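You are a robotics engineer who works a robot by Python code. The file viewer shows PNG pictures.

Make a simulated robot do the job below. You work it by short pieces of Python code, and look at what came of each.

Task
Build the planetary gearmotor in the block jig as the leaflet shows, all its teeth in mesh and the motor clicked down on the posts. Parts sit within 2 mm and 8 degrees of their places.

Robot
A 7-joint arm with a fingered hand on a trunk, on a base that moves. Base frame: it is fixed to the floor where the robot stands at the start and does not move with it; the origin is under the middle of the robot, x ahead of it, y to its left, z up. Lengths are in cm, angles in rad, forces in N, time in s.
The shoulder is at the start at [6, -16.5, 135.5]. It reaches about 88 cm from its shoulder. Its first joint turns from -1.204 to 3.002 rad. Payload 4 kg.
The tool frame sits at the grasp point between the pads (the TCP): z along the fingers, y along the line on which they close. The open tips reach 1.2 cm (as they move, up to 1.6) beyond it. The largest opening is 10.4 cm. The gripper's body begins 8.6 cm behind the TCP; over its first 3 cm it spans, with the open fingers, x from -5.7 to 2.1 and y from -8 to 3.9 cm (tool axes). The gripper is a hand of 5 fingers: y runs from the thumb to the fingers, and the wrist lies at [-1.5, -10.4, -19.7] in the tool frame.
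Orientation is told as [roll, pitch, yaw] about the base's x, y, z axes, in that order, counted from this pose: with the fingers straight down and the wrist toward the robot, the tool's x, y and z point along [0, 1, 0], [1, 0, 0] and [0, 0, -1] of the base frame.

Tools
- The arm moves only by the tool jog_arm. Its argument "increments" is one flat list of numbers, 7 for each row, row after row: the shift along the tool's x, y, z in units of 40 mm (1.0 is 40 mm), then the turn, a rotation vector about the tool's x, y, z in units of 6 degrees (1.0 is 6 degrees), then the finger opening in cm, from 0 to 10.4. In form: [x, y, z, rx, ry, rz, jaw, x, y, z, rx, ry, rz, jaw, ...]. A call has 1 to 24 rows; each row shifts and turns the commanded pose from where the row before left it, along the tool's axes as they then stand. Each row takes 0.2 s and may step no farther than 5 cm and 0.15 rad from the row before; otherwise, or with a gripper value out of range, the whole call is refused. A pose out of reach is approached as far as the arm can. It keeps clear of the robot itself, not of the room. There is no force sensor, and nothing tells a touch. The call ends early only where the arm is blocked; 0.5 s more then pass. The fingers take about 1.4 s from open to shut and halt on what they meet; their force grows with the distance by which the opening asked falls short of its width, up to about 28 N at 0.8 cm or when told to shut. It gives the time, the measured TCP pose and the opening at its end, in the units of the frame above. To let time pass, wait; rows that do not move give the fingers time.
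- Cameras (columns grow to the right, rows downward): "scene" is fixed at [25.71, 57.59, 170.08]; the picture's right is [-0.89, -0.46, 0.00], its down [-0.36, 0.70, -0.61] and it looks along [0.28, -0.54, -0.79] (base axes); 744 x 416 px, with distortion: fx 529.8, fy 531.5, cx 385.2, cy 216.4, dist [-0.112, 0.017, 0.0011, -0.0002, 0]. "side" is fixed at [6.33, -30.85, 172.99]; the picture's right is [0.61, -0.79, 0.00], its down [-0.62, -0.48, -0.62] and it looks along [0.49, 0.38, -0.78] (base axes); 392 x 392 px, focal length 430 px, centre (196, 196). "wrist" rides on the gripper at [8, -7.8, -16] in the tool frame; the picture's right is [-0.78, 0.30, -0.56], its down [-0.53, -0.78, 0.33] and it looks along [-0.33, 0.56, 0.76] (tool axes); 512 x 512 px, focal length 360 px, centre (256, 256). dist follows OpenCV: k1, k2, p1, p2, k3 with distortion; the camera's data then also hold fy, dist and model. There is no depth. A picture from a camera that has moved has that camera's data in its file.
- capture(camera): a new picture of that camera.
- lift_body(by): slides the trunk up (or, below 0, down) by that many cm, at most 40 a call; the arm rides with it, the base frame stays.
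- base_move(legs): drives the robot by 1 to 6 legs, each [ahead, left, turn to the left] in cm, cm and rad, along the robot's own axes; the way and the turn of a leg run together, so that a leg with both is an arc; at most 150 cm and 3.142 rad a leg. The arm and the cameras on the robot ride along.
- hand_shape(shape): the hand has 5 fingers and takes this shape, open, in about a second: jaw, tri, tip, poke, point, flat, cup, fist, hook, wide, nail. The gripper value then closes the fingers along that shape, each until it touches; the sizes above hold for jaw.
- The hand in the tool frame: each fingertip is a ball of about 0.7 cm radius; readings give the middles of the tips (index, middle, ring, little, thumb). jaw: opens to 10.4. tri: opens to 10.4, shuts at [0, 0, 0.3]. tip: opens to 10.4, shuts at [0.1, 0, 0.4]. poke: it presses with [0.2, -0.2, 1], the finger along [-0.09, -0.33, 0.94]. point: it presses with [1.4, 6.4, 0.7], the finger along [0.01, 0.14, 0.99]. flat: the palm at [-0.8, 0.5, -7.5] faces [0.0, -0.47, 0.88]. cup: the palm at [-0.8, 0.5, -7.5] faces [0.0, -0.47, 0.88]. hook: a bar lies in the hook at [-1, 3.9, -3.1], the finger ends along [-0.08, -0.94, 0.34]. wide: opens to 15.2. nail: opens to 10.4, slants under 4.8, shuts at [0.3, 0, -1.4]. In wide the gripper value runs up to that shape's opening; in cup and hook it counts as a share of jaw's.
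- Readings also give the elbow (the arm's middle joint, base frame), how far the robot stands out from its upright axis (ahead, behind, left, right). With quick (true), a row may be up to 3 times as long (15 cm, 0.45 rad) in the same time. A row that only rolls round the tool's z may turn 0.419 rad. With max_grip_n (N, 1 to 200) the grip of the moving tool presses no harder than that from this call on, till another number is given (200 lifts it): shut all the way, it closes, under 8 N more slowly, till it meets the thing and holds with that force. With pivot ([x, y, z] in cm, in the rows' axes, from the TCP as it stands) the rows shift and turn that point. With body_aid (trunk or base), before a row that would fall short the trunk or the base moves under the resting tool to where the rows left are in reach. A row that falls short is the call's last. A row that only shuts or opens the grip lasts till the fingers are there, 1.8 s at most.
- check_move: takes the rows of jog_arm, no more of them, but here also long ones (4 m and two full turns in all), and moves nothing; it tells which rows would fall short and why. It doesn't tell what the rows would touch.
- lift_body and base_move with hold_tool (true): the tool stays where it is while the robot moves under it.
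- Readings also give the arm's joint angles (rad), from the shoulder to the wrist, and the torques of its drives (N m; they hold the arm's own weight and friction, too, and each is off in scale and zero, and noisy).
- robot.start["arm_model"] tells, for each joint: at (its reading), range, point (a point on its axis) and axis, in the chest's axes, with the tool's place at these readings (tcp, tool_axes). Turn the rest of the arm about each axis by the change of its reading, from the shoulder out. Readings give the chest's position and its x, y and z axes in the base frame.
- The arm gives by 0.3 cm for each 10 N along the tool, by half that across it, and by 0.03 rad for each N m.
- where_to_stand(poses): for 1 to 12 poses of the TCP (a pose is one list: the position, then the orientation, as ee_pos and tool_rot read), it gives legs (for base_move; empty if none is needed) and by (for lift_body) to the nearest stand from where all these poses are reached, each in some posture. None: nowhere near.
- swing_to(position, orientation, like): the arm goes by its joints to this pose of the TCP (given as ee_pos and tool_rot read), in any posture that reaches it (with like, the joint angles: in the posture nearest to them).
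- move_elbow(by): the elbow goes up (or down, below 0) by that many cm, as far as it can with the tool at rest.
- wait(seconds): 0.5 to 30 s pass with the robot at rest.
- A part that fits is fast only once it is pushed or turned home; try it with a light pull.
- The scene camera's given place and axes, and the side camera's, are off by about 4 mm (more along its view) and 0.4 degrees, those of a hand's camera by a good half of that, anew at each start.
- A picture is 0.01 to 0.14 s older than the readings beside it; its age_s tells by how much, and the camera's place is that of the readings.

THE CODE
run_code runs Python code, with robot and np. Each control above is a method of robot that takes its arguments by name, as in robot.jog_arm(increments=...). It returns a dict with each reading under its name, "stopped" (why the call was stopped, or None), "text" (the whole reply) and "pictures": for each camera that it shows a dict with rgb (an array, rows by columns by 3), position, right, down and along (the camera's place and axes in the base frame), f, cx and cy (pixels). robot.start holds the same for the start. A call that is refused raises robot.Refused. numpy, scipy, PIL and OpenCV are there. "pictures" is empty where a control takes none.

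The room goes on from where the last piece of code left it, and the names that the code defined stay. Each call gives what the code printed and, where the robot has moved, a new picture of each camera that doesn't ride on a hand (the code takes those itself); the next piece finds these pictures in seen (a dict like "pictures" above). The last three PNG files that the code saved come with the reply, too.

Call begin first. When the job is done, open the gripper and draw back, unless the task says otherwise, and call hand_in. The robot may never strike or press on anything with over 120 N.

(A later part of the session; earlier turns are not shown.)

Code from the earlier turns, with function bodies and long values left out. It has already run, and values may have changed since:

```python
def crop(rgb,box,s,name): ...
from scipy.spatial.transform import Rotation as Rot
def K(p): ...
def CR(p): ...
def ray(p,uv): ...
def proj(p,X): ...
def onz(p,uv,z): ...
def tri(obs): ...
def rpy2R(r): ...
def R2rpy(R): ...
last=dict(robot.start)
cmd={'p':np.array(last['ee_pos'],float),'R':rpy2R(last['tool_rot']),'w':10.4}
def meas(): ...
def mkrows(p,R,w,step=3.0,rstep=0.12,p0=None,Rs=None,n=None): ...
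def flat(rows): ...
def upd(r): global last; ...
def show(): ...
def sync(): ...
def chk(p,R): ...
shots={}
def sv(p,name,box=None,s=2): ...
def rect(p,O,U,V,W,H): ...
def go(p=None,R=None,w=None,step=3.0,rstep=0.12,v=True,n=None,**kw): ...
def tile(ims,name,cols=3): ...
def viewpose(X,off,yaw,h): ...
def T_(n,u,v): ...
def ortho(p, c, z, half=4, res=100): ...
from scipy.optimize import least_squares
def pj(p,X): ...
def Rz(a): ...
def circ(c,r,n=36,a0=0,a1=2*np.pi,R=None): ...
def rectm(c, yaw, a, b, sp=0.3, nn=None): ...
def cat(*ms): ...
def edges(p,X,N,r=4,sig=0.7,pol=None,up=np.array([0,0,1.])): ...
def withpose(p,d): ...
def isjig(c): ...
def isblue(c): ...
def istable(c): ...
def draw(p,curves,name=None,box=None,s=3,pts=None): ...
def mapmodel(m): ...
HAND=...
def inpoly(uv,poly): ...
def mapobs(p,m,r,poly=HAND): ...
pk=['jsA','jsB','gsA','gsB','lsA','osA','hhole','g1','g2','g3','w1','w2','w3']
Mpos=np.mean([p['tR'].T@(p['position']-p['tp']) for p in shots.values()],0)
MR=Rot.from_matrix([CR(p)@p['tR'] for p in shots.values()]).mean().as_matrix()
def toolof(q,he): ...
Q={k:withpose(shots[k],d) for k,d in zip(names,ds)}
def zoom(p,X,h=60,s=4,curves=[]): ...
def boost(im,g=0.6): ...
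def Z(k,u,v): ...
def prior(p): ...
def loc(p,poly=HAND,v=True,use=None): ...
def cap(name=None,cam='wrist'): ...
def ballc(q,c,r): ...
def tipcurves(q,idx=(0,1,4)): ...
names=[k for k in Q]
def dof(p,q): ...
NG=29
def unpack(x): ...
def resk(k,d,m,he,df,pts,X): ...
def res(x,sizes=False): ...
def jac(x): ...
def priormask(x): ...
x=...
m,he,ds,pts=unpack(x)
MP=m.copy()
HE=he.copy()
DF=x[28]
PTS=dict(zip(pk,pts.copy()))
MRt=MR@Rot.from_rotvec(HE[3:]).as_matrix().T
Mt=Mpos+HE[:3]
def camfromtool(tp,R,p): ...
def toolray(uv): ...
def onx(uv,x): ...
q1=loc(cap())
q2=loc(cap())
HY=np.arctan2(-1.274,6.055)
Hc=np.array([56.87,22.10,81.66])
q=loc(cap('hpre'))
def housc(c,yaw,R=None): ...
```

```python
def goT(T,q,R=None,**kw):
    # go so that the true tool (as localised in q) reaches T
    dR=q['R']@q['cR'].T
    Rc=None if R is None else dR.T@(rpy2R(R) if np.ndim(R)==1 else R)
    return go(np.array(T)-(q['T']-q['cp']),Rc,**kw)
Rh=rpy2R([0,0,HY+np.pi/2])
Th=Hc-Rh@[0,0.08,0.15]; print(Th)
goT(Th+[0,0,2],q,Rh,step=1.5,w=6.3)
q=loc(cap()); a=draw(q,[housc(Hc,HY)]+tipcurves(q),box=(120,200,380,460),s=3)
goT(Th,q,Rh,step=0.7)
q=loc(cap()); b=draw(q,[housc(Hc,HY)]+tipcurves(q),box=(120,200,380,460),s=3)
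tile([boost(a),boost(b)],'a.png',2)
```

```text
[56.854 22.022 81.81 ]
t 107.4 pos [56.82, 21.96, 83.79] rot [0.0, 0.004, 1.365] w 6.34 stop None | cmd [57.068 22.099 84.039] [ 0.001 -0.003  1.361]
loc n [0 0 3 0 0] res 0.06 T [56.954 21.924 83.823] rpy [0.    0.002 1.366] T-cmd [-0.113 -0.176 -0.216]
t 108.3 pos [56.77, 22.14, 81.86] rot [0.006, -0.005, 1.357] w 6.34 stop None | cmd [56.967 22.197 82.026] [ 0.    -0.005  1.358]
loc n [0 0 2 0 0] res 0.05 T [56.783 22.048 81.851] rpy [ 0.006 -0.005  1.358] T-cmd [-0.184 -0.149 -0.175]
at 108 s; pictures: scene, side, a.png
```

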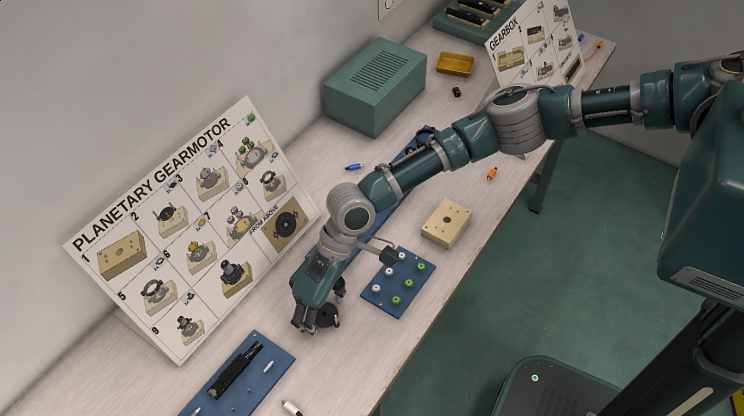

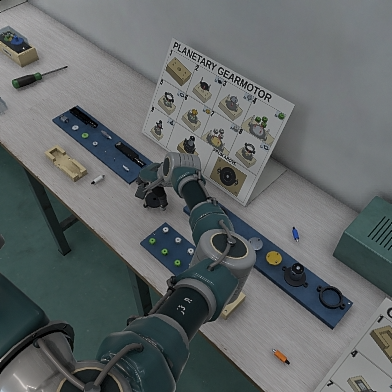

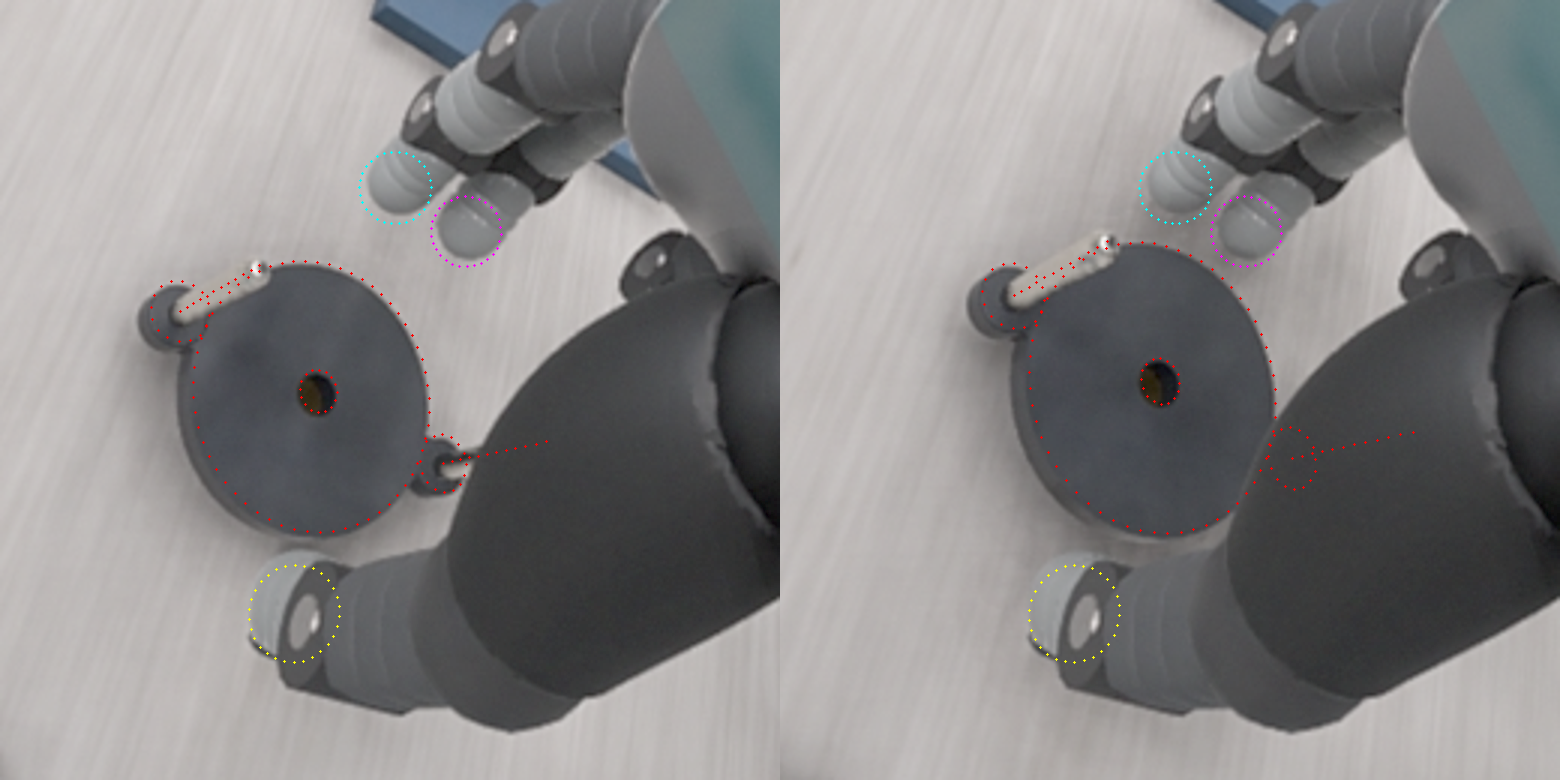

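```python
def grip(f):
    r=robot.jog_arm(increments=[0,0,0,0,0,0,0],max_grip_n=f); upd(r); cmd['w']=0.0
    print('grip',f,'w',last['width'],last['fingertips'],last['stopped'])
go(cmd['p']+[0.05,0,-0.04],v=False)
grip(6); q=loc(cap()); a=draw(q,[housc(Hc,HY)]+tipcurves(q),box=(120,200,380,460),s=3)
grip(14); upd(robot.wait(seconds=0.5)); q=loc(cap()); b=draw(q,[housc(Hc,HY)]+tipcurves(q),box=(120,200,380,460),s=3)
tile([boost(a),boost(b)],'a.png',2); print(last['text'])
```

```text
grip 6 w 4.46 [[0.98, 2.97, 0.42], [-0.88, 2.92, 0.39], [-2.5, -0.7, -5.98], [-3.65, -0.78, -6.64], [0.05, -3.15, 0.35]] None
loc n [0 0 2 0 0] res 0.0 T [56.889 22.072 81.815] rpy [ 0.005 -0.004  1.357] T-cmd [-0.128 -0.125 -0.171]
grip 14 w 3.91 [[0.83, 2.5, 0.33], [-0.87, 2.54, 0.34], [-2.49, -0.66, -6.4], [-3.65, -0.55, -7.03], [-0.01, -2.69, 0.38]] None
loc n [0 0 2 0 0] res 0.09 T [56.904 22.132 82.005] rpy [ 0.005 -0.006  1.358] T-cmd [-0.113 -0.065  0.019]
time_s: 111.6
ee_pos: [56.78, 22.15, 82.04]
tool_rot: [0.004, -0.005, 1.357]
width: 3.58
shape: tri
fingertips: [[0.89, 2.38, 0.42], [-0.92, 2.41, 0.34], [-2.61, -0.41, -6.52], [-3.65, -0.55, -7.03], [-0.01, -2.69, 0.38]]
joint angles: [1.115, -0.065, -1.543, 0.84, 1.557, -0.738, -0.611]
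joint torques: [16.53, -2.68, 4.07, 0.91, -0.02, 0.18, -0.02]
elbow: [36.43, -12.35, 111.06]
trunk travel left (down, up): [-75.0, 16.0]
robot x, y, heading: [-0.05, 0.09, 0.001]
stands out: [63.4, 24.0, 28.2, 24.0]
chest position: [0.17, -0.07, 125.42]
chest axes: [[1.0, 0.0001, -0.0025], [-0.0001, 1.0, 0.0005], [0.0025, -0.0005, 1.0]]
at 112 s; pictures: scene, side, a.png
```

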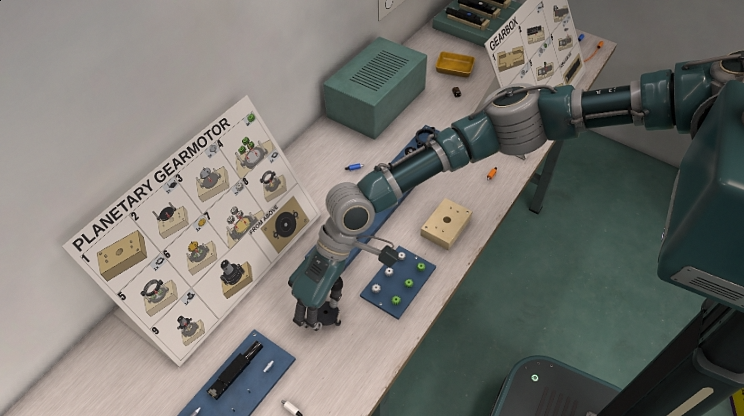

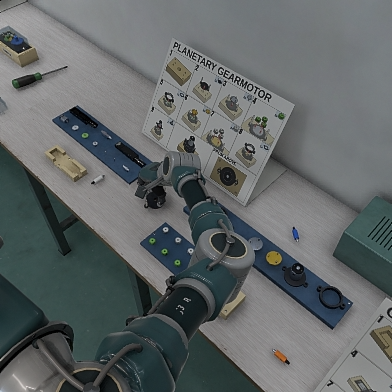

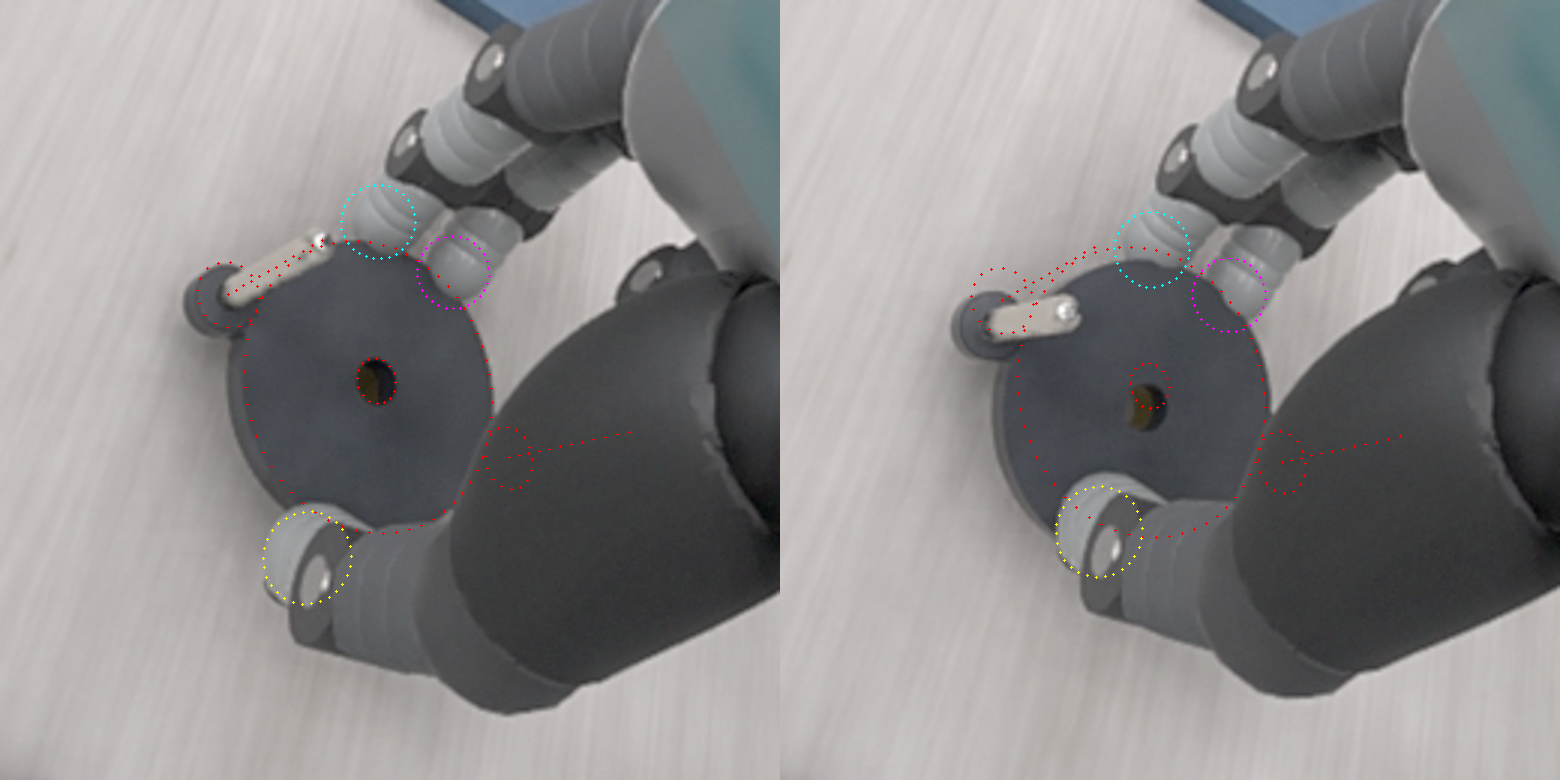

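```python
ims=[]
for w in (4.0,4.5,5.0,6.3):
    go(w=w,v=False); q=loc(cap()); print(last['width'],last['fingertips']); ims.append(boost(draw(q,[housc(Hc,HY)]+tipcurves(q),box=(120,200,380,460),s=2.5)))
tile(ims,'a.png',2)
```

```text
loc n [0 0 2 0 0] res 0.01 T [56.9   22.044 81.776] rpy [ 0.005 -0.004  1.357] T-cmd [-0.117 -0.153 -0.21 ]
4.05 [[0.88, 2.68, 0.41], [-0.86, 2.61, 0.31], [-2.47, -0.63, -6.35], [-3.68, -0.7, -6.91], [0.04, -2.9, 0.3]]
loc n [0 0 2 0 0] res 0.01 T [56.907 22.052 81.778] rpy [ 0.005 -0.005  1.357] T-cmd [-0.11  -0.145 -0.208]
4.51 [[0.88, 2.88, 0.44], [-0.91, 2.88, 0.41], [-2.55, -0.63, -5.8], [-3.58, -0.82, -6.4], [0.02, -3.15, 0.35]]
loc n [0 0 2 0 0] res 0.04 T [56.907 22.063 81.779] rpy [ 0.005 -0.005  1.357] T-cmd [-0.11  -0.135 -0.207]
4.94 [[0.85, 3.23, 0.29], [-0.84, 3.22, 0.31], [-2.5, -0.68, -5.64], [-3.56, -0.82, -6.21], [0.07, -3.3, 0.28]]
loc n [0 0 2 0 0] res 0.07 T [56.905 22.063 81.778] rpy [ 0.005 -0.005  1.357] T-cmd [-0.112 -0.134 -0.208]
6.25 [[0.85, 3.76, 0.36], [-0.89, 3.91, 0.41], [-2.52, -0.76, -5.52], [-3.56, -0.82, -6.21], [-0.05, -4.01, 0.25]]
at 115 s; pictures: scene, side, a.png
```

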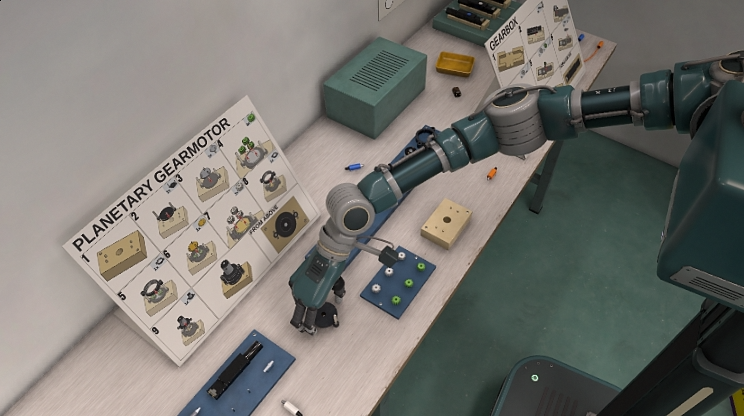

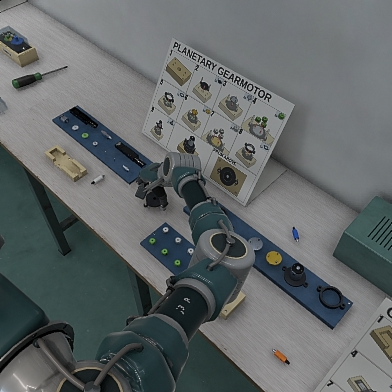

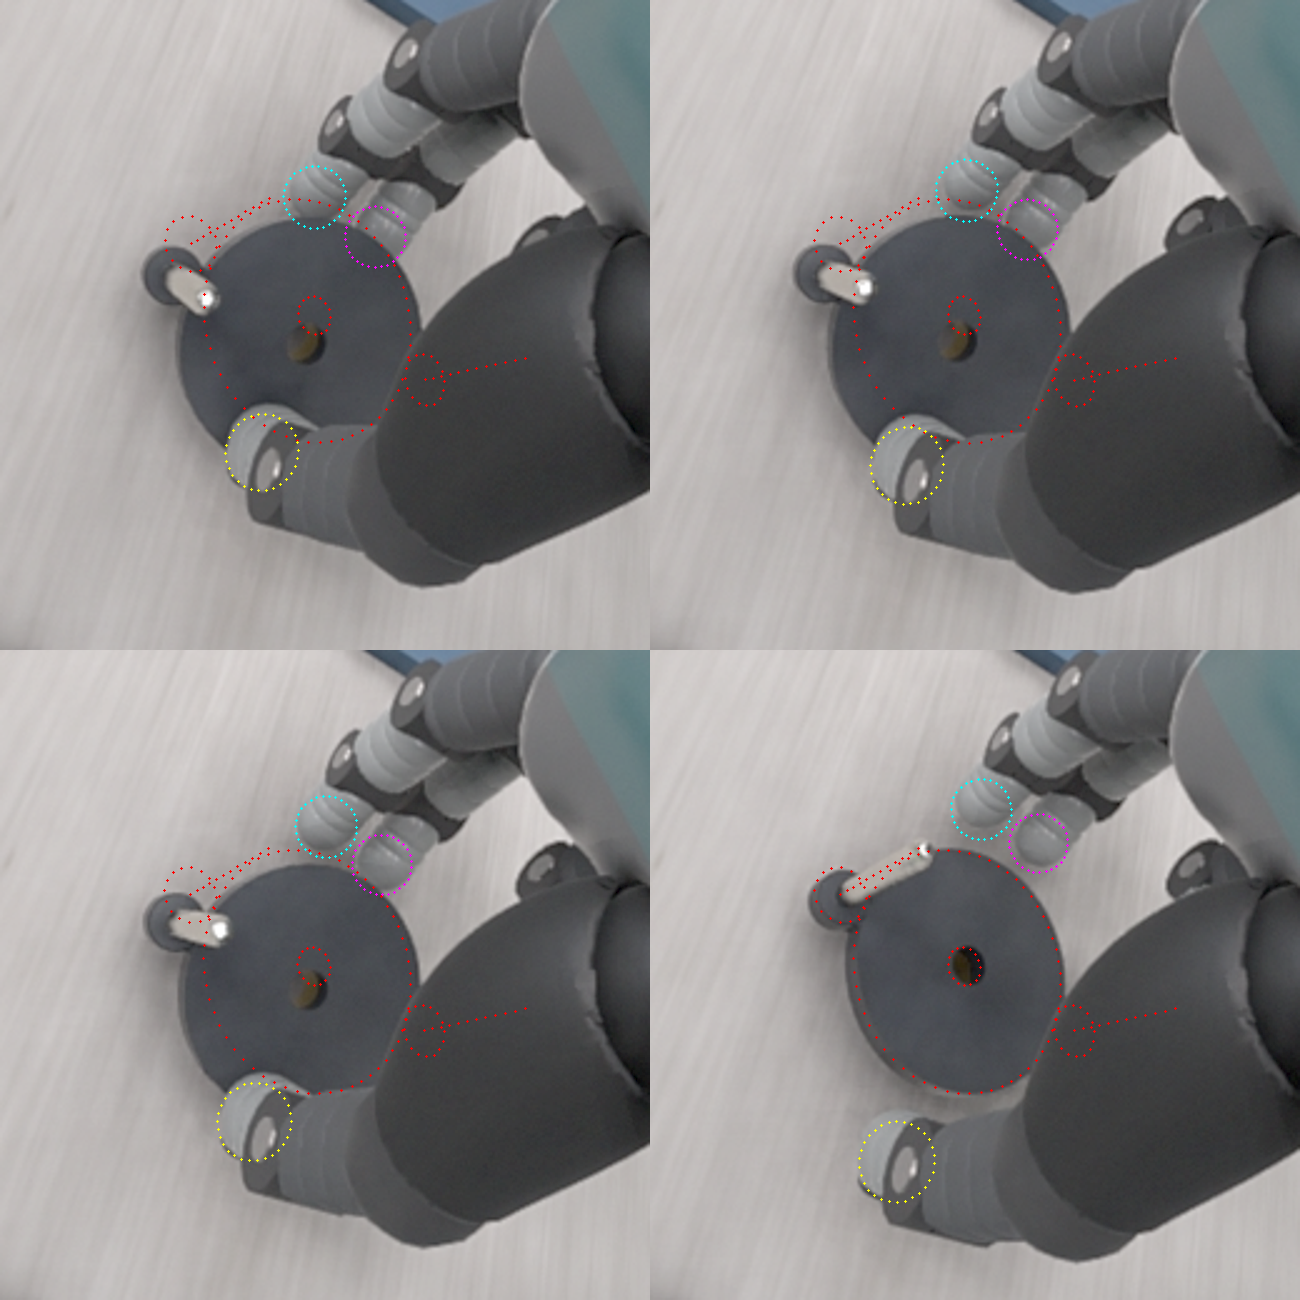

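```python
go(cmd['p']+[0,0,6],step=1.5,v=False)
go([46.3,-8.2,88.5],[0,0,-0.115],w=5.1)
def touch(x,y,z0,z1,dz=0.06):
    go([x,y,z0+1],v=False); go([x,y,z0],v=False,step=0.5); out=[]
    for z in np.arange(z0,z1,-dz):
        go([x,y,z],v=False); q=loc(cap(),v=False); ft=np.array(last['fingertips'])
        out.append((z,q['T'][2])); print('%.2f T'%z,q['T'],'dz %.3f'%(q['T'][2]-z),R2rpy(q['R']),ft[[0,1,4],2],np.array(last['joint torques'])[:4])
        if len(out)>3 and (q['T'][2]-z)-np.median([b-a for a,b in out[:3]])>0.13: break
    go([x,y,z0+1],v=False); return q
qa=touch(46.3,-8.2,84.4,83.55)
qb=touch(43.7,-7.9,84.4,83.55)
tile([draw(q,tipcurves(q),box=(120,200,380,460),s=3) for q in(qa,qb)],'a.png',2)
```

```text
t 120.5 pos [46.35, -8.3, 88.45] rot [-0.004, 0.0, -0.11] w 5.03 stop None | cmd [46.3 -8.2 88.5] [ 0.     0.    -0.115]
84.40 T [46.143 -8.304 84.295] dz -0.105 [-0.003 -0.    -0.111] [0.4  0.43 0.38] [12.59  2.39  6.35  2.92]
84.34 T [46.154 -8.228 84.257] dz -0.083 [-0.003 -0.    -0.111] [0.4  0.43 0.38] [12.22  1.29  5.78  2.53]
84.28 T [46.202 -8.234 84.208] dz -0.072 [-0.003 -0.    -0.111] [0.4  0.43 0.38] [11.83  1.48  6.14  2.56]
84.22 T [46.17  -8.262 84.158] dz -0.062 [-0.003 -0.    -0.111] [0.4  0.43 0.38] [12.15  2.63  5.97  3.51]
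84.16 T [46.202 -8.279 84.109] dz -0.051 [-0.003 -0.    -0.111] [0.4  0.43 0.38] [12.04  1.73  6.32  2.37]
84.10 T [46.159 -8.302 84.072] dz -0.028 [-0.003  0.    -0.111] [0.4  0.43 0.38] [11.96  2.36  5.95  3.15]
84.04 T [46.189 -8.239 83.968] dz -0.072 [-0.003 -0.    -0.111] [0.4  0.43 0.38] [11.8   1.43  5.86  2.75]
83.98 T [46.156 -8.263 83.928] dz -0.052 [-0.004 -0.    -0.111] [0.4  0.43 0.38] [11.86  2.29  5.76  3.45]
83.92 T [46.183 -8.283 83.891] dz -0.029 [-0.004  0.    -0.112] [0.4  0.43 0.38] [11.84  1.37  6.17  2.76]
83.86 T [46.242 -8.287 83.815] dz -0.045 [-0.003 -0.    -0.111] [0.4  0.43 0.38] [11.59  1.41  5.84  3.35]
83.80 T [46.161 -8.246 83.813] dz 0.013 [-0.003  0.    -0.111] [0.4  0.43 0.38] [11.93  1.41  5.36  2.99]
83.74 T [46.217 -8.249 83.788] dz 0.048 [-0.003  0.    -0.111] [0.4  0.43 0.38] [11.42  1.52  5.    2.  ]
84.40 T [43.597 -7.922 84.225] dz -0.175 [-0.003  0.    -0.111] [0.4  0.43 0.37] [11.96  1.67  5.63  3.17]
84.34 T [43.571 -7.969 84.185] dz -0.155 [-0.003 -0.001 -0.111] [0.4  0.43 0.37] [11.25  2.34  5.49  3.67]
84.28 T [43.555 -7.965 84.188] dz -0.092 [-0.003 -0.    -0.111] [0.4  0.43 0.37] [11.89  2.09  5.71  3.43]
84.22 T [43.52  -8.004 84.08 ] dz -0.140 [-0.003 -0.    -0.111] [0.4  0.43 0.37] [11.9   2.52  5.7   3.48]
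84.16 T [43.515 -7.906 84.069] dz -0.091 [-0.003 -0.    -0.111] [0.4  0.43 0.37] [11.29  1.95  5.54  3.01]
84.10 T [43.587 -8.    84.005] dz -0.095 [-0.003  0.    -0.111] [0.4  0.43 0.37] [12.19  2.53  5.43  3.02]
84.04 T [43.602 -8.002 84.016] dz -0.024 [-0.003  0.    -0.111] [0.4  0.43 0.37] [12.14  2.04  5.61  3.32]
at 133 s; pictures: scene, side, a.png
```

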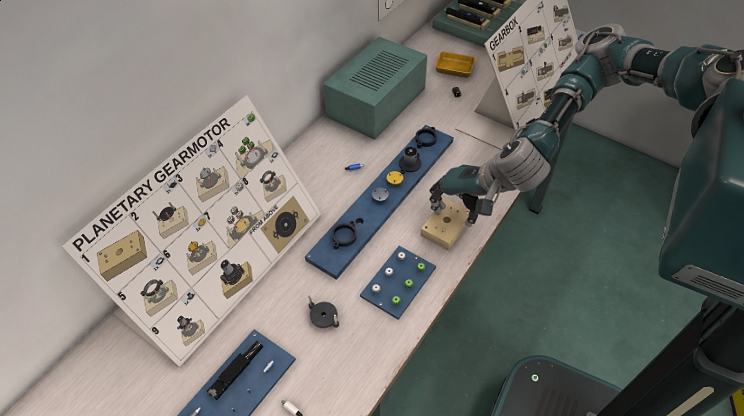

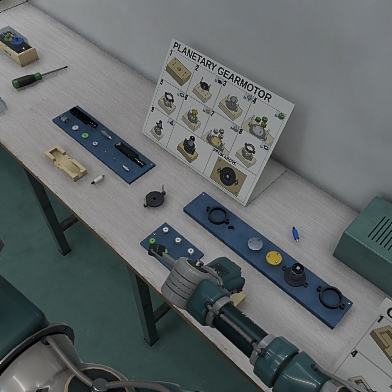

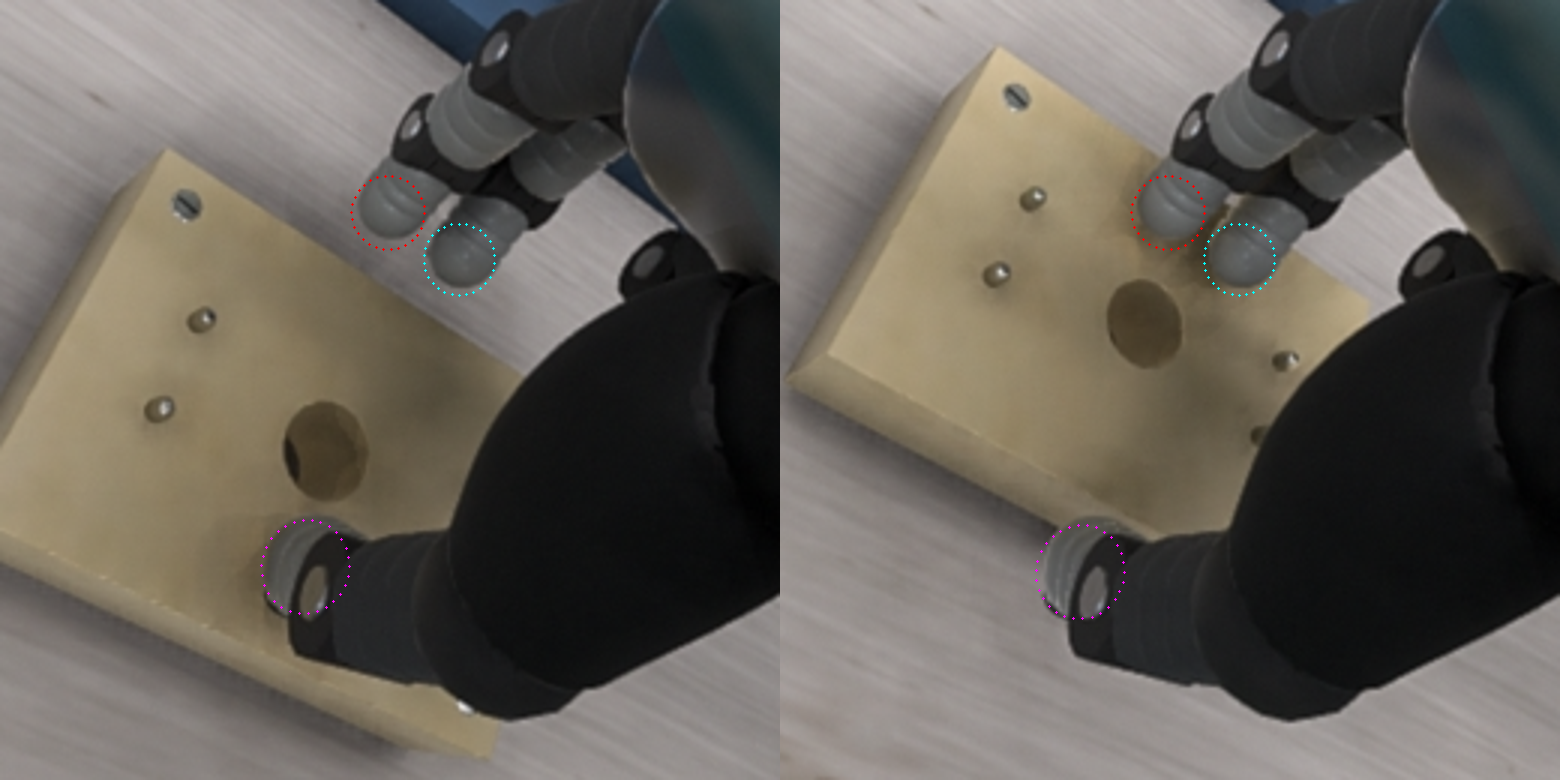

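```python
def touch(x,y,zs):
    go([x,y,zs[0]+1],v=False); go([x,y,zs[0]],v=False,step=0.5)
    for z in zs:
        go([x,y,z],v=False); q=loc(cap(),v=False); ft=np.array(last['fingertips'])
        print('%.2f T'%z,q['T'],'dz %.3f'%(q['T'][2]-z),R2rpy(q['R']),ft[[0,1,4],1:].ravel(),np.array(last['joint torques'])[:4])
    go([x,y,zs[0]+1],v=False); return q
qb=touch(43.7,-7.9,[84.1,84.0,83.9,83.8,83.7,83.6,83.5])
qa=touch(46.3,-8.2,[84.0,83.9,83.8,83.7,83.6,83.5])
tile([draw(q,tipcurves(q),box=(120,200,380,460),s=3) for q in(qa,qb)],'a.png',2)
```

```text
84.10 T [43.484 -7.989 84.056] dz -0.044 [-0.003 -0.    -0.111] [ 3.25  0.4   3.28  0.43 -3.39  0.37] [11.62  1.92  5.69  3.29]
84.00 T [43.484 -7.885 83.924] dz -0.076 [-0.003  0.    -0.111] [ 3.25  0.4   3.28  0.43 -3.39  0.37] [11.42  1.84  5.61  2.97]
83.90 T [43.523 -7.886 83.876] dz -0.024 [-0.003  0.    -0.111] [ 3.25  0.4   3.28  0.43 -3.39  0.37] [11.61  2.44  5.42  3.57]
83.80 T [43.523 -7.946 83.804] dz 0.004 [-0.003 -0.001 -0.111] [ 3.25  0.4   3.28  0.43 -3.39  0.37] [10.4   1.48  5.2   2.39]
83.70 T [43.506 -7.926 83.765] dz 0.065 [-0.002 -0.006 -0.112] [ 3.25  0.4   3.28  0.43 -3.39  0.37] [9.15 1.36 4.36 2.81]
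83.60 T [43.524 -7.907 83.768] dz 0.168 [-0.002 -0.007 -0.112] [ 3.18  0.43  3.28  0.43 -3.39  0.37] [9.69 2.54 3.75 1.92]
83.50 T [43.568 -7.861 83.752] dz 0.252 [-0.002 -0.009 -0.11 ] [ 3.18  0.43  3.18  0.39 -3.39  0.37] [8.93 2.48 3.51 1.38]
84.00 T [46.085 -8.219 83.966] dz -0.034 [-0.003 -0.    -0.111] [ 3.34  0.31  3.32  0.39 -3.39  0.37] [12.15  2.09  6.14  2.82]
83.90 T [46.165 -8.295 83.819] dz -0.081 [-0.004  0.    -0.111] [ 3.34  0.31  3.32  0.39 -3.39  0.37] [12.43  2.03  6.31  3.02]
83.80 T [46.157 -8.334 83.796] dz -0.004 [-0.003 -0.001 -0.111] [ 3.34  0.31  3.32  0.39 -3.39  0.37] [11.18  2.23  5.68  2.18]
83.70 T [46.105 -8.308 83.782] dz 0.082 [-0.003  0.001 -0.112] [ 3.34  0.31  3.32  0.39 -3.37  0.34] [11.38  1.79  5.19  2.9 ]
83.60 T [46.162 -8.324 83.747] dz 0.147 [-0.002  0.003 -0.111] [ 3.34  0.31  3.32  0.39 -3.47  0.34] [10.02  1.36  4.41  2.44]
83.50 T [46.119 -8.272 83.822] dz 0.322 [-0.002  0.004 -0.111] [ 3.34  0.31  3.32  0.39 -3.3   0.34] [10.03  1.55  3.81  1.76]
at 145 s; pictures: scene, side, a.png
```

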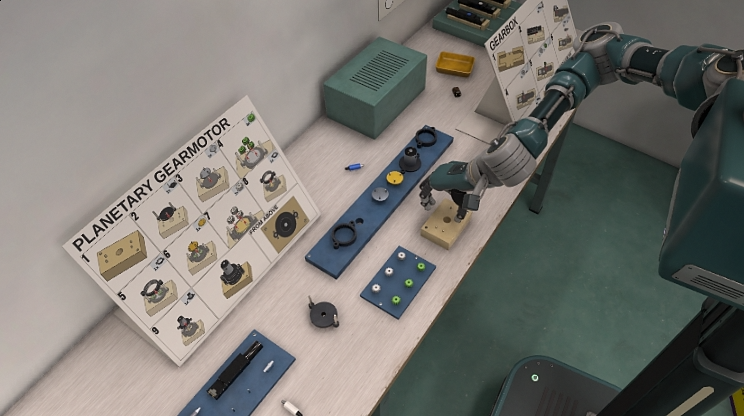

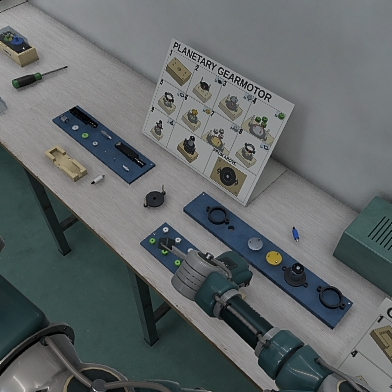

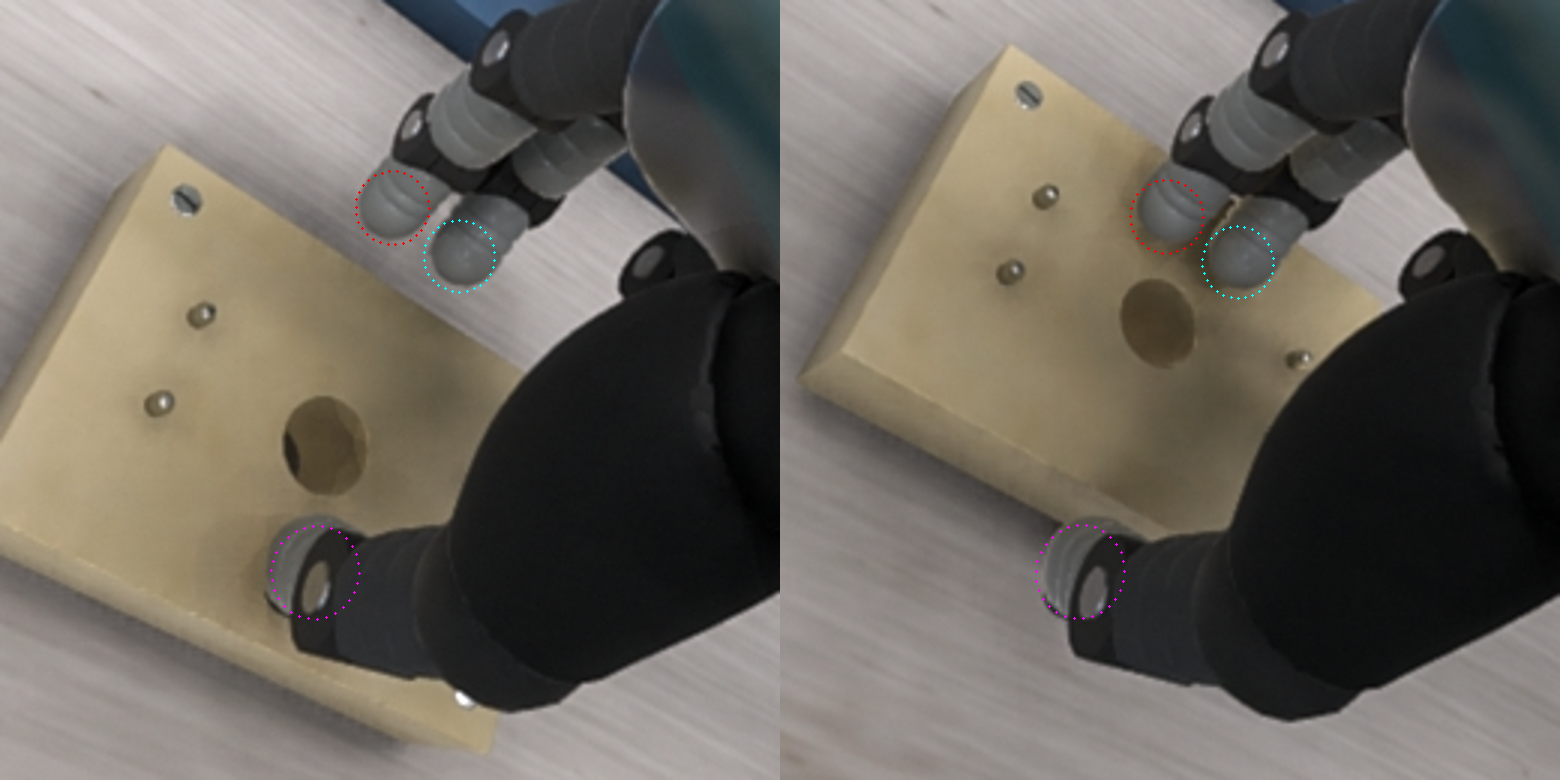

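```python
go(cmd['p']+[0,0,4],v=False)
def lum(c): return c.mean(1)
def fit(views,model,x0,sig0,rs=(4,2.5,1.5),sel=None,v=True,sg=0.3):
    # model(x,q)-> X,N,pol(n,3 or None),valid ; returns x
    x=np.array(x0,float); x0=x.copy(); sig0=np.array(sig0,float)
    for r in rs:
        ob=[]
        for q in views:
            X,N,pol,val,*up=model(x,q); e=edges(q,X,N,r,pol=pol,**({'up':up[0]} if up else {})); ok=e['ok']&val&(e['g']>2)
            if sel is not None: ok&=sel(e,q)
            ob.append((np.where(ok)[0],e['uv'][ok],e['n'][ok]))
        f=lambda x: np.concatenate([((pj(q,model(x,q)[0][i])-uv)*n).sum(1)/sg for q,(i,uv,n) in zip(views,ob)]+[(x-x0)/sig0])
        s=least_squares(f,x,loss='soft_l1' if r>2 else 'cauchy',x_scale=np.minimum(sig0,0.1)); x=s.x
    rr=s.fun[:-len(x)]*sg
    if v: print('fit',x,'n',len(rr),'med',np.median(abs(rr)).round(2),'sd',np.sqrt(np.diag(np.linalg.pinv(s.jac.T@s.jac))))
    return x,ob
def cylsil(q,c,r,t,n=60,R=None):
    # outline of a disc: top circle on the far side, bottom circle on the near side
    R=np.eye(3) if R is None else R
    X,N=circ(c,r,n,R=R); near=((q['position']-X)*N).sum(1)>0
    return X-near[:,None]*t*R[:,2],N,near
def hmodel(x,q):
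    X,N,near=cylsil(q,x[:3],x[3],x[4]); a=np.arctan2(N[:,1],N[:,0])-HY; val=abs(np.sin(a))>0.35
    X2,N2=circ(x[:3],x[5],16)
    return np.vstack([X,X2]),np.vstack([N,N2]),np.ones(3)/1.7,np.r_[val,np.ones(16,bool)]
vs=[Q[k] for k in['hous0','hous1','hous2','gear0','gear1']]
xh,ob=fit(vs,hmodel,[*Hc,2.55,0.45,0.4],[.3,.3,.3,.3,.3,.2])
ims=[draw(q,[hmodel(xh,q)[0]],box=np.r_[pj(q,Hc)[0]-60,pj(q,Hc)[0]+60],s=4,pts=o[1]) for q,o in zip(vs,ob)]
q=Q['cal4']
def jbot(x,q):
    X,N=rectm([MP[0],MP[1],x[0]],MP[3],MP[4],MP[5],nn=(20,30)); return X,N,np.array([-.5,0,1]),((q['position']-X)*N).sum(1)>3
print(fit([Q[k] for k in('cal4','cal3','cal1')],jbot,[80.2],[1],rs=(5,3,2),sel=lambda e,q:isjig(e['cin']*2)&~inpoly(e['uv'],HAND))[0])
tile([boost(i) for i in ims],'a.png')
```

```text
fit [56.881 22.092 81.608  2.584  0.592  0.407] n 296 med 0.18 sd [0.004 0.003 0.007 0.004 0.013 0.004]
Traceback (most recent call last):
  File "code27", line 29, in <module>
    ims=[draw(q,[hmodel(xh,q)[0]],box=np.r_[pj(q,Hc)[0]-60,pj(q,Hc)[0]+60],s=4,pts=o[1]) for q,o in zip(vs,ob)]
         ~~~~^^^^^^^^^^^^^^^^^^^^^^^^^^^^^^^^^^^^^^^^^^^^^^^^^^^^^^^^^^^^^^^^^^^^^^^^^^^
  File "code11", line 45, in draw
    box=box or (0,0,512,512); box=[int(b) for b in box]
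        ^^^^^^^^^^^^^^^^^^^^
ValueError: The truth value of an array with more than one element is ambiguous. Use a.any() or a.all()
at 145 s; pictures: scene, side
```

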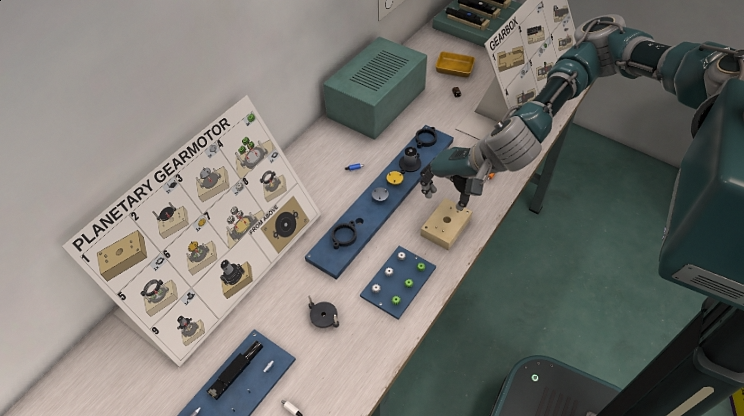

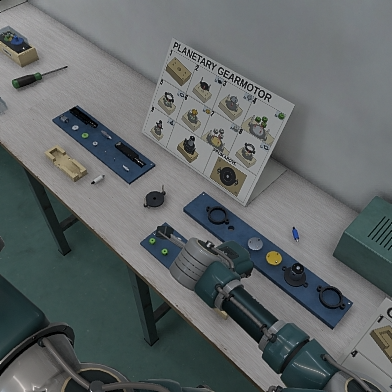

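```python
def jbot(x,q):
    X,N=rectm([MP[0],MP[1],x[0]],MP[3],MP[4],MP[5],nn=(20,30)); return X,N,np.array([-.5,0,1]),((q['position']-X)*N).sum(1)>3
fit([Q[k] for k in('cal4','cal3','cal1')],jbot,[80.2],[1],rs=(5,3,2),sel=lambda e,q:isjig(e['cin']*2)&~inpoly(e['uv'],HAND))
Hc=xh[:3].copy()
go([50,8,90],[0,0,0.6],w=6.4,v=False)
go([Hc[0]+0.15,Hc[1]+0.05,88],Rh,v=False)
go(cmd['p']-[0,0,4],step=1.5,v=False)
q=loc(cap())
def hrel(q,z=None,x0=None):
    m=lambda x,q: hmodel(np.r_[x,xh[3:]],q)
    x,ob=fit([q],m,Hc if x0 is None else x0,[.3,.3,.06],sel=lambda e,q:~inpoly(e['uv'],HAND)); return x
x1=hrel(q); print('in tool',q['R'].T@(x1-q['T']))
Th=x1-Rh@[0,0.05,0.0]
goT(Th,q,Rh,step=0.7)
q=loc(cap()); x1=hrel(q,x0=x1); print('in tool',q['R'].T@(x1-q['T']))
draw(q,[housc(x1,HY)]+tipcurves(q),'a.png',box=(120,200,380,460),s=3);
```

```text
fit [80.139] n 94 med 0.51 sd [0.008]
loc n [0 0 3 0 0] res 0.04 T [56.97  22.231 83.795] rpy [-0.     0.001  1.369] T-cmd [-0.061  0.089 -0.205]
fit [57.001 22.272 81.64 ] n 52 med 0.05 sd [0.011 0.008 0.023]
in tool [-0.022  0.048  2.155]
t 152.5 pos [56.89, 22.1, 81.74] rot [0.0, 0.002, 1.357] w 6.35 stop None | cmd [57.051 22.134 81.845] [ 0.    -0.001  1.358]
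loc n [0 0 2 0 0] res 0.01 T [57.048 22.121 81.622] rpy [0.001 0.001 1.358] T-cmd [-0.003 -0.013 -0.223]
fit [57.005 22.214 81.64 ] n 36 med 0.09 sd [0.014 0.011 0.028]
in tool [ 0.062  0.082 -0.018]
at 153 s; pictures: scene, side, a.png
```

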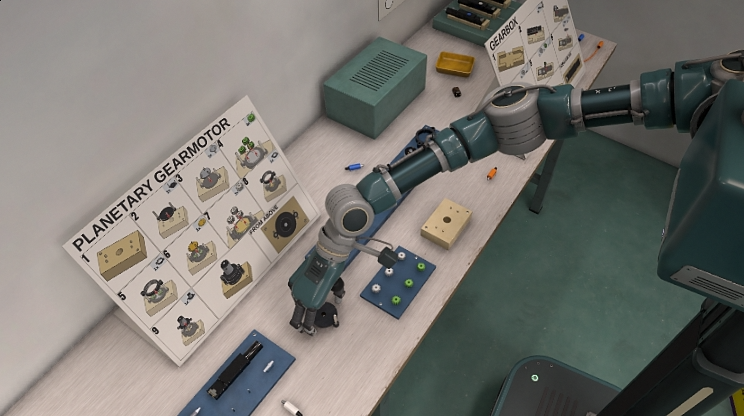

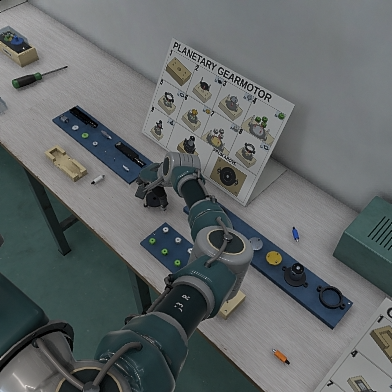

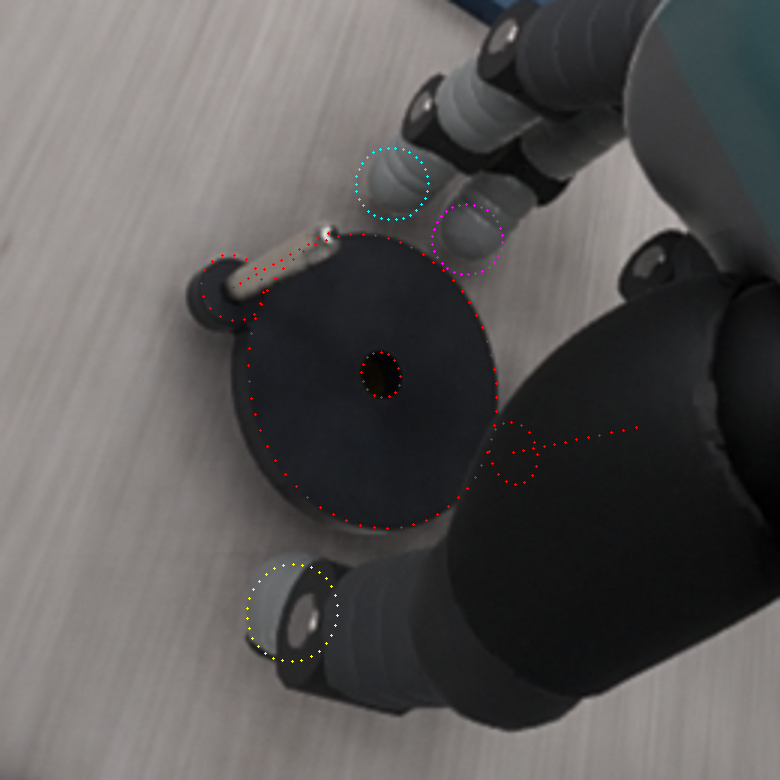

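```python
grip(6); ims=[]
def look(cur=[],box=(120,200,380,460),s=2.5,g=.6,v=True):
    q=loc(cap(),v=v); ims.append(boost(draw(q,[c(q) if callable(c) else c for c in cur],box=box,s=s),g)); return q
def intool(c,q): return q['R'].T@(np.array(c)-q['T'])
def fromtool(c,q): return q['T']+q['R']@np.array(c)
ht=intool(x1,q); hRt=q['R'].T@Rz(HY)
hcur=lambda q: housc(fromtool(ht,q),0,q['R']@hRt)
q=look([hcur])
upd(robot.wait(seconds=2)); print(last['width']); q=look([hcur])
go(cmd['p']+[0,0,2],step=0.5); q=look([hcur])
upd(robot.wait(seconds=2)); print(last['width']); q=look([hcur])
tile(ims,'a.png',2)
```

```text
grip 6 w 4.49 [[0.93, 2.92, 0.32], [-0.9, 2.86, 0.41], [-2.47, -0.68, -6.03], [-3.62, -0.71, -6.65], [0.02, -3.23, 0.32]] None
loc n [0 0 2 0 0] res 0.01 T [57.05  22.128 81.622] rpy [0.001 0.001 1.358] T-cmd [-0.001 -0.006 -0.223]
4.53
loc n [0 0 2 0 0] res 0.03 T [57.046 22.128 81.622] rpy [0.001 0.001 1.358] T-cmd [-0.005 -0.006 -0.223]
t 157.3 pos [56.79, 22.0, 83.88] rot [0.0, 0.002, 1.357] w 4.53 stop None | cmd [57.051 22.134 83.845] [ 0.    -0.001  1.358]
loc n [0 0 3 0 0] res 0.03 T [56.948 22.041 83.837] rpy [-0.     0.     1.359] T-cmd [-0.103 -0.093 -0.008]
4.53
loc n [0 0 3 0 0] res 0.06 T [56.939 22.034 83.796] rpy [0.    0.001 1.359] T-cmd [-0.112 -0.1   -0.049]
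at 159 s; pictures: scene, side, a.png
```

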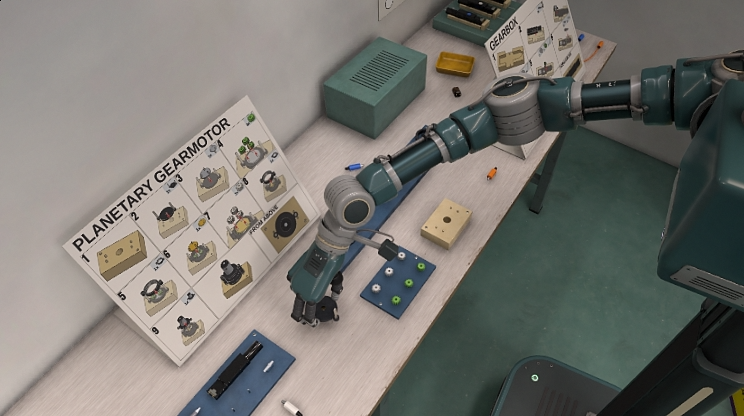

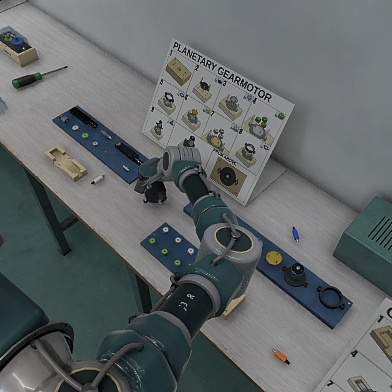

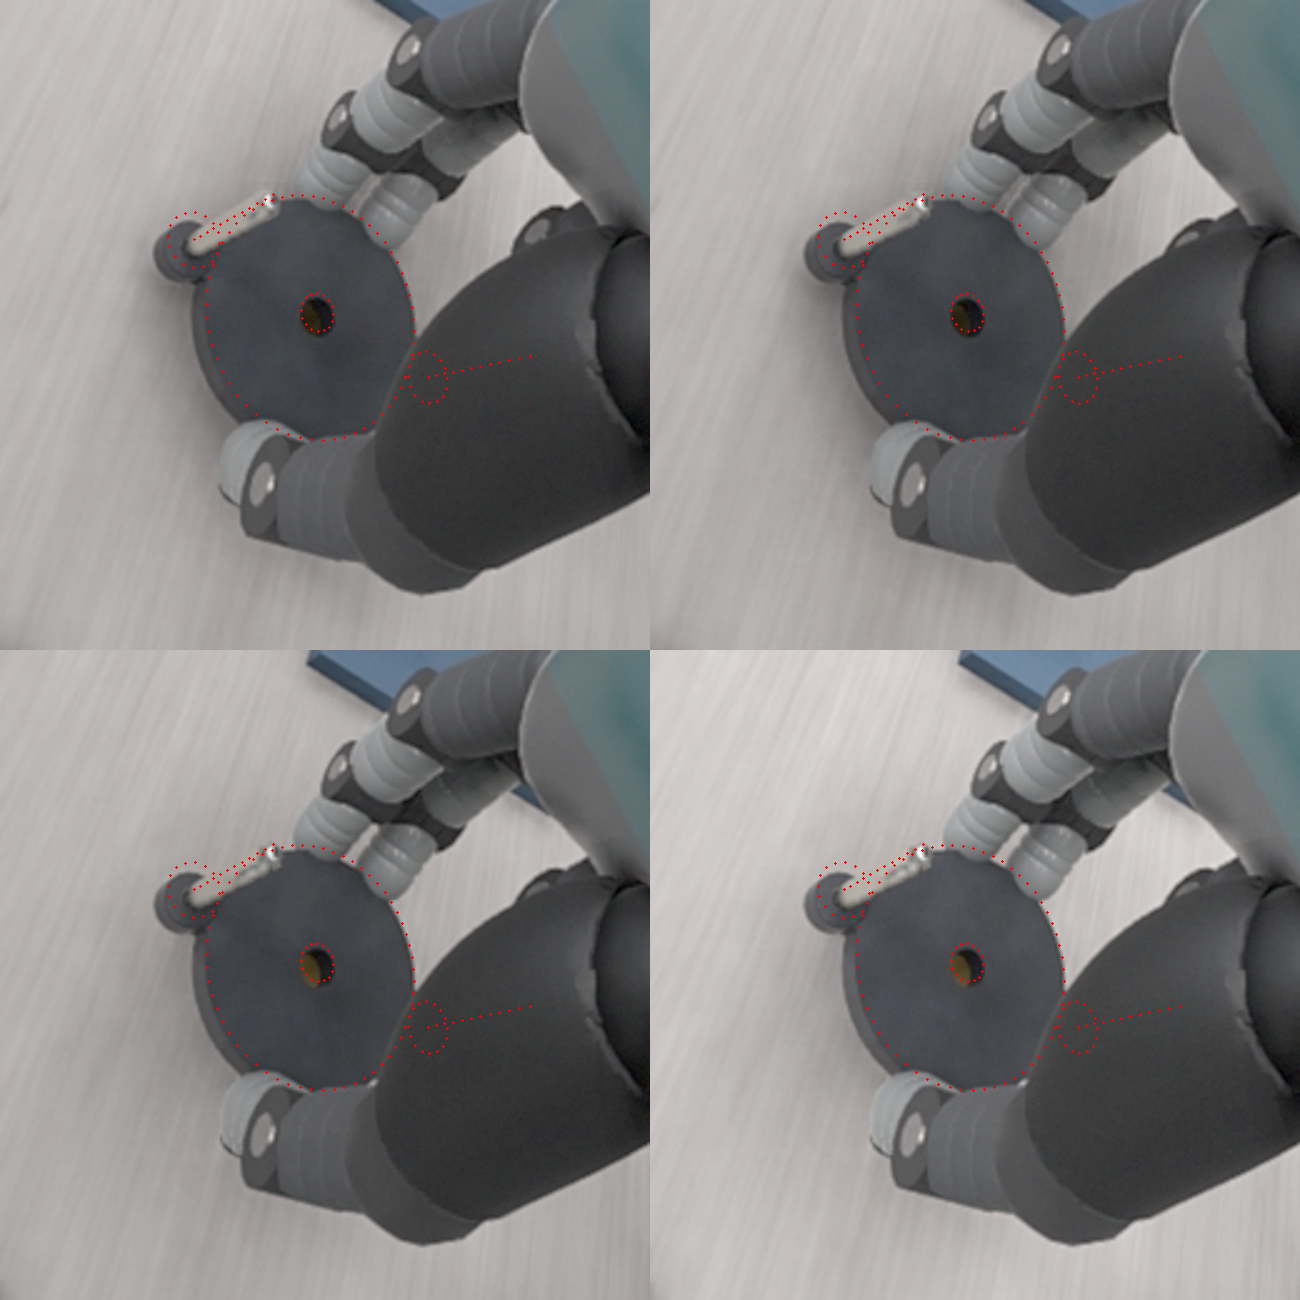

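```python
go(cmd['p']+[0,0,5],step=1.5,v=False)
J=MP[:3].copy(); JY=MP[3]
go([J[0],J[1],88.5],[0,0,JY],step=2,rstep=0.09)
go([J[0],J[1],85.2],step=1)
HAND2=np.array([(232,285),(232,255),(285,200),(335,180),(390,178),(512,255),(512,512),(410,512),(380,410),(295,450),(200,425),(203,368),(225,362),(250,370),(268,365),(278,335),(290,300),(262,300),(255,285)],np.int32)
def Rt(x): return Rot.from_rotvec([x[1],x[2],0]).as_matrix()@Rz(x[0])
def hfull(x,q):
    R=Rt(x[3:6]); c=x[:3]
    X,N,near=cylsil(q,c,xh[3],xh[4],R=R); val=abs(N@R[:,1])>0.35
    X2,N2=circ(c,xh[5],16,R=R); Xs=[X,X2];Ns=[N,N2];vs=[val,np.ones(16,bool)]
    for s in(1,-1):
        X3,N3,near=cylsil(q,c+s*3.1*R[:,0],x[6],xh[4],24,R=R); Xs.append(X3);Ns.append(N3);vs.append((s*N3@R[:,0]>-0.4)&near)
    return np.vstack(Xs),np.vstack(Ns),np.ones(3)/1.7,np.concatenate(vs)
def hmeas(v=True):
    q=loc(cap(),poly=HAND2); c=fromtool(ht,q); R=q['R']@hRt
    x,ob=fit([q],hfull,[*c,np.arctan2(R[1,0],R[0,0]),0,0,0.57],[.1,.1,.03,.05,.02,.02,.03],rs=(3,2,1.5),sel=lambda e,q:~inpoly(e['uv'],HAND2))
    print('offset',x[:3]-J,'yaw err',(x[3]-JY)%np.pi-np.pi/2,'in tool',intool(x[:3],q))
    return q,x,ob
q,x,ob=hmeas()
draw(q,[housc(x[:3],0,Rt(x[3:6]))],'a.png',box=(100,200,380,460),s=4,pts=np.vstack([ob[0][1],q['obs']]));
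```

```text
t 165.0 pos [44.8, -8.04, 88.34] rot [0.005, -0.001, -0.111] w 4.49 stop None | cmd [45.016 -8.042 88.5  ] [ 0.     0.    -0.115]
t 166.2 pos [44.79, -8.03, 85.12] rot [0.004, 0.001, -0.11] w 4.49 stop None | cmd [45.016 -8.042 85.2  ] [ 0.     0.    -0.115]
loc n [47  0 14 32 14] res 0.05 T [44.763 -7.999 85.094] rpy [ 0.004  0.001 -0.112] T-cmd [-0.253  0.043 -0.106]
fit [44.678 -8.009 85.113 -1.678 -0.02   0.026  0.568] n 33 med 0.14 sd [0.017 0.014 0.029 0.01  0.018 0.02  0.015]
offset [-0.338  0.033  2.323] yaw err 0.008260698452906556 in tool [-0.019 -0.083 -0.019]
at 166 s; pictures: scene, side, a.png
```

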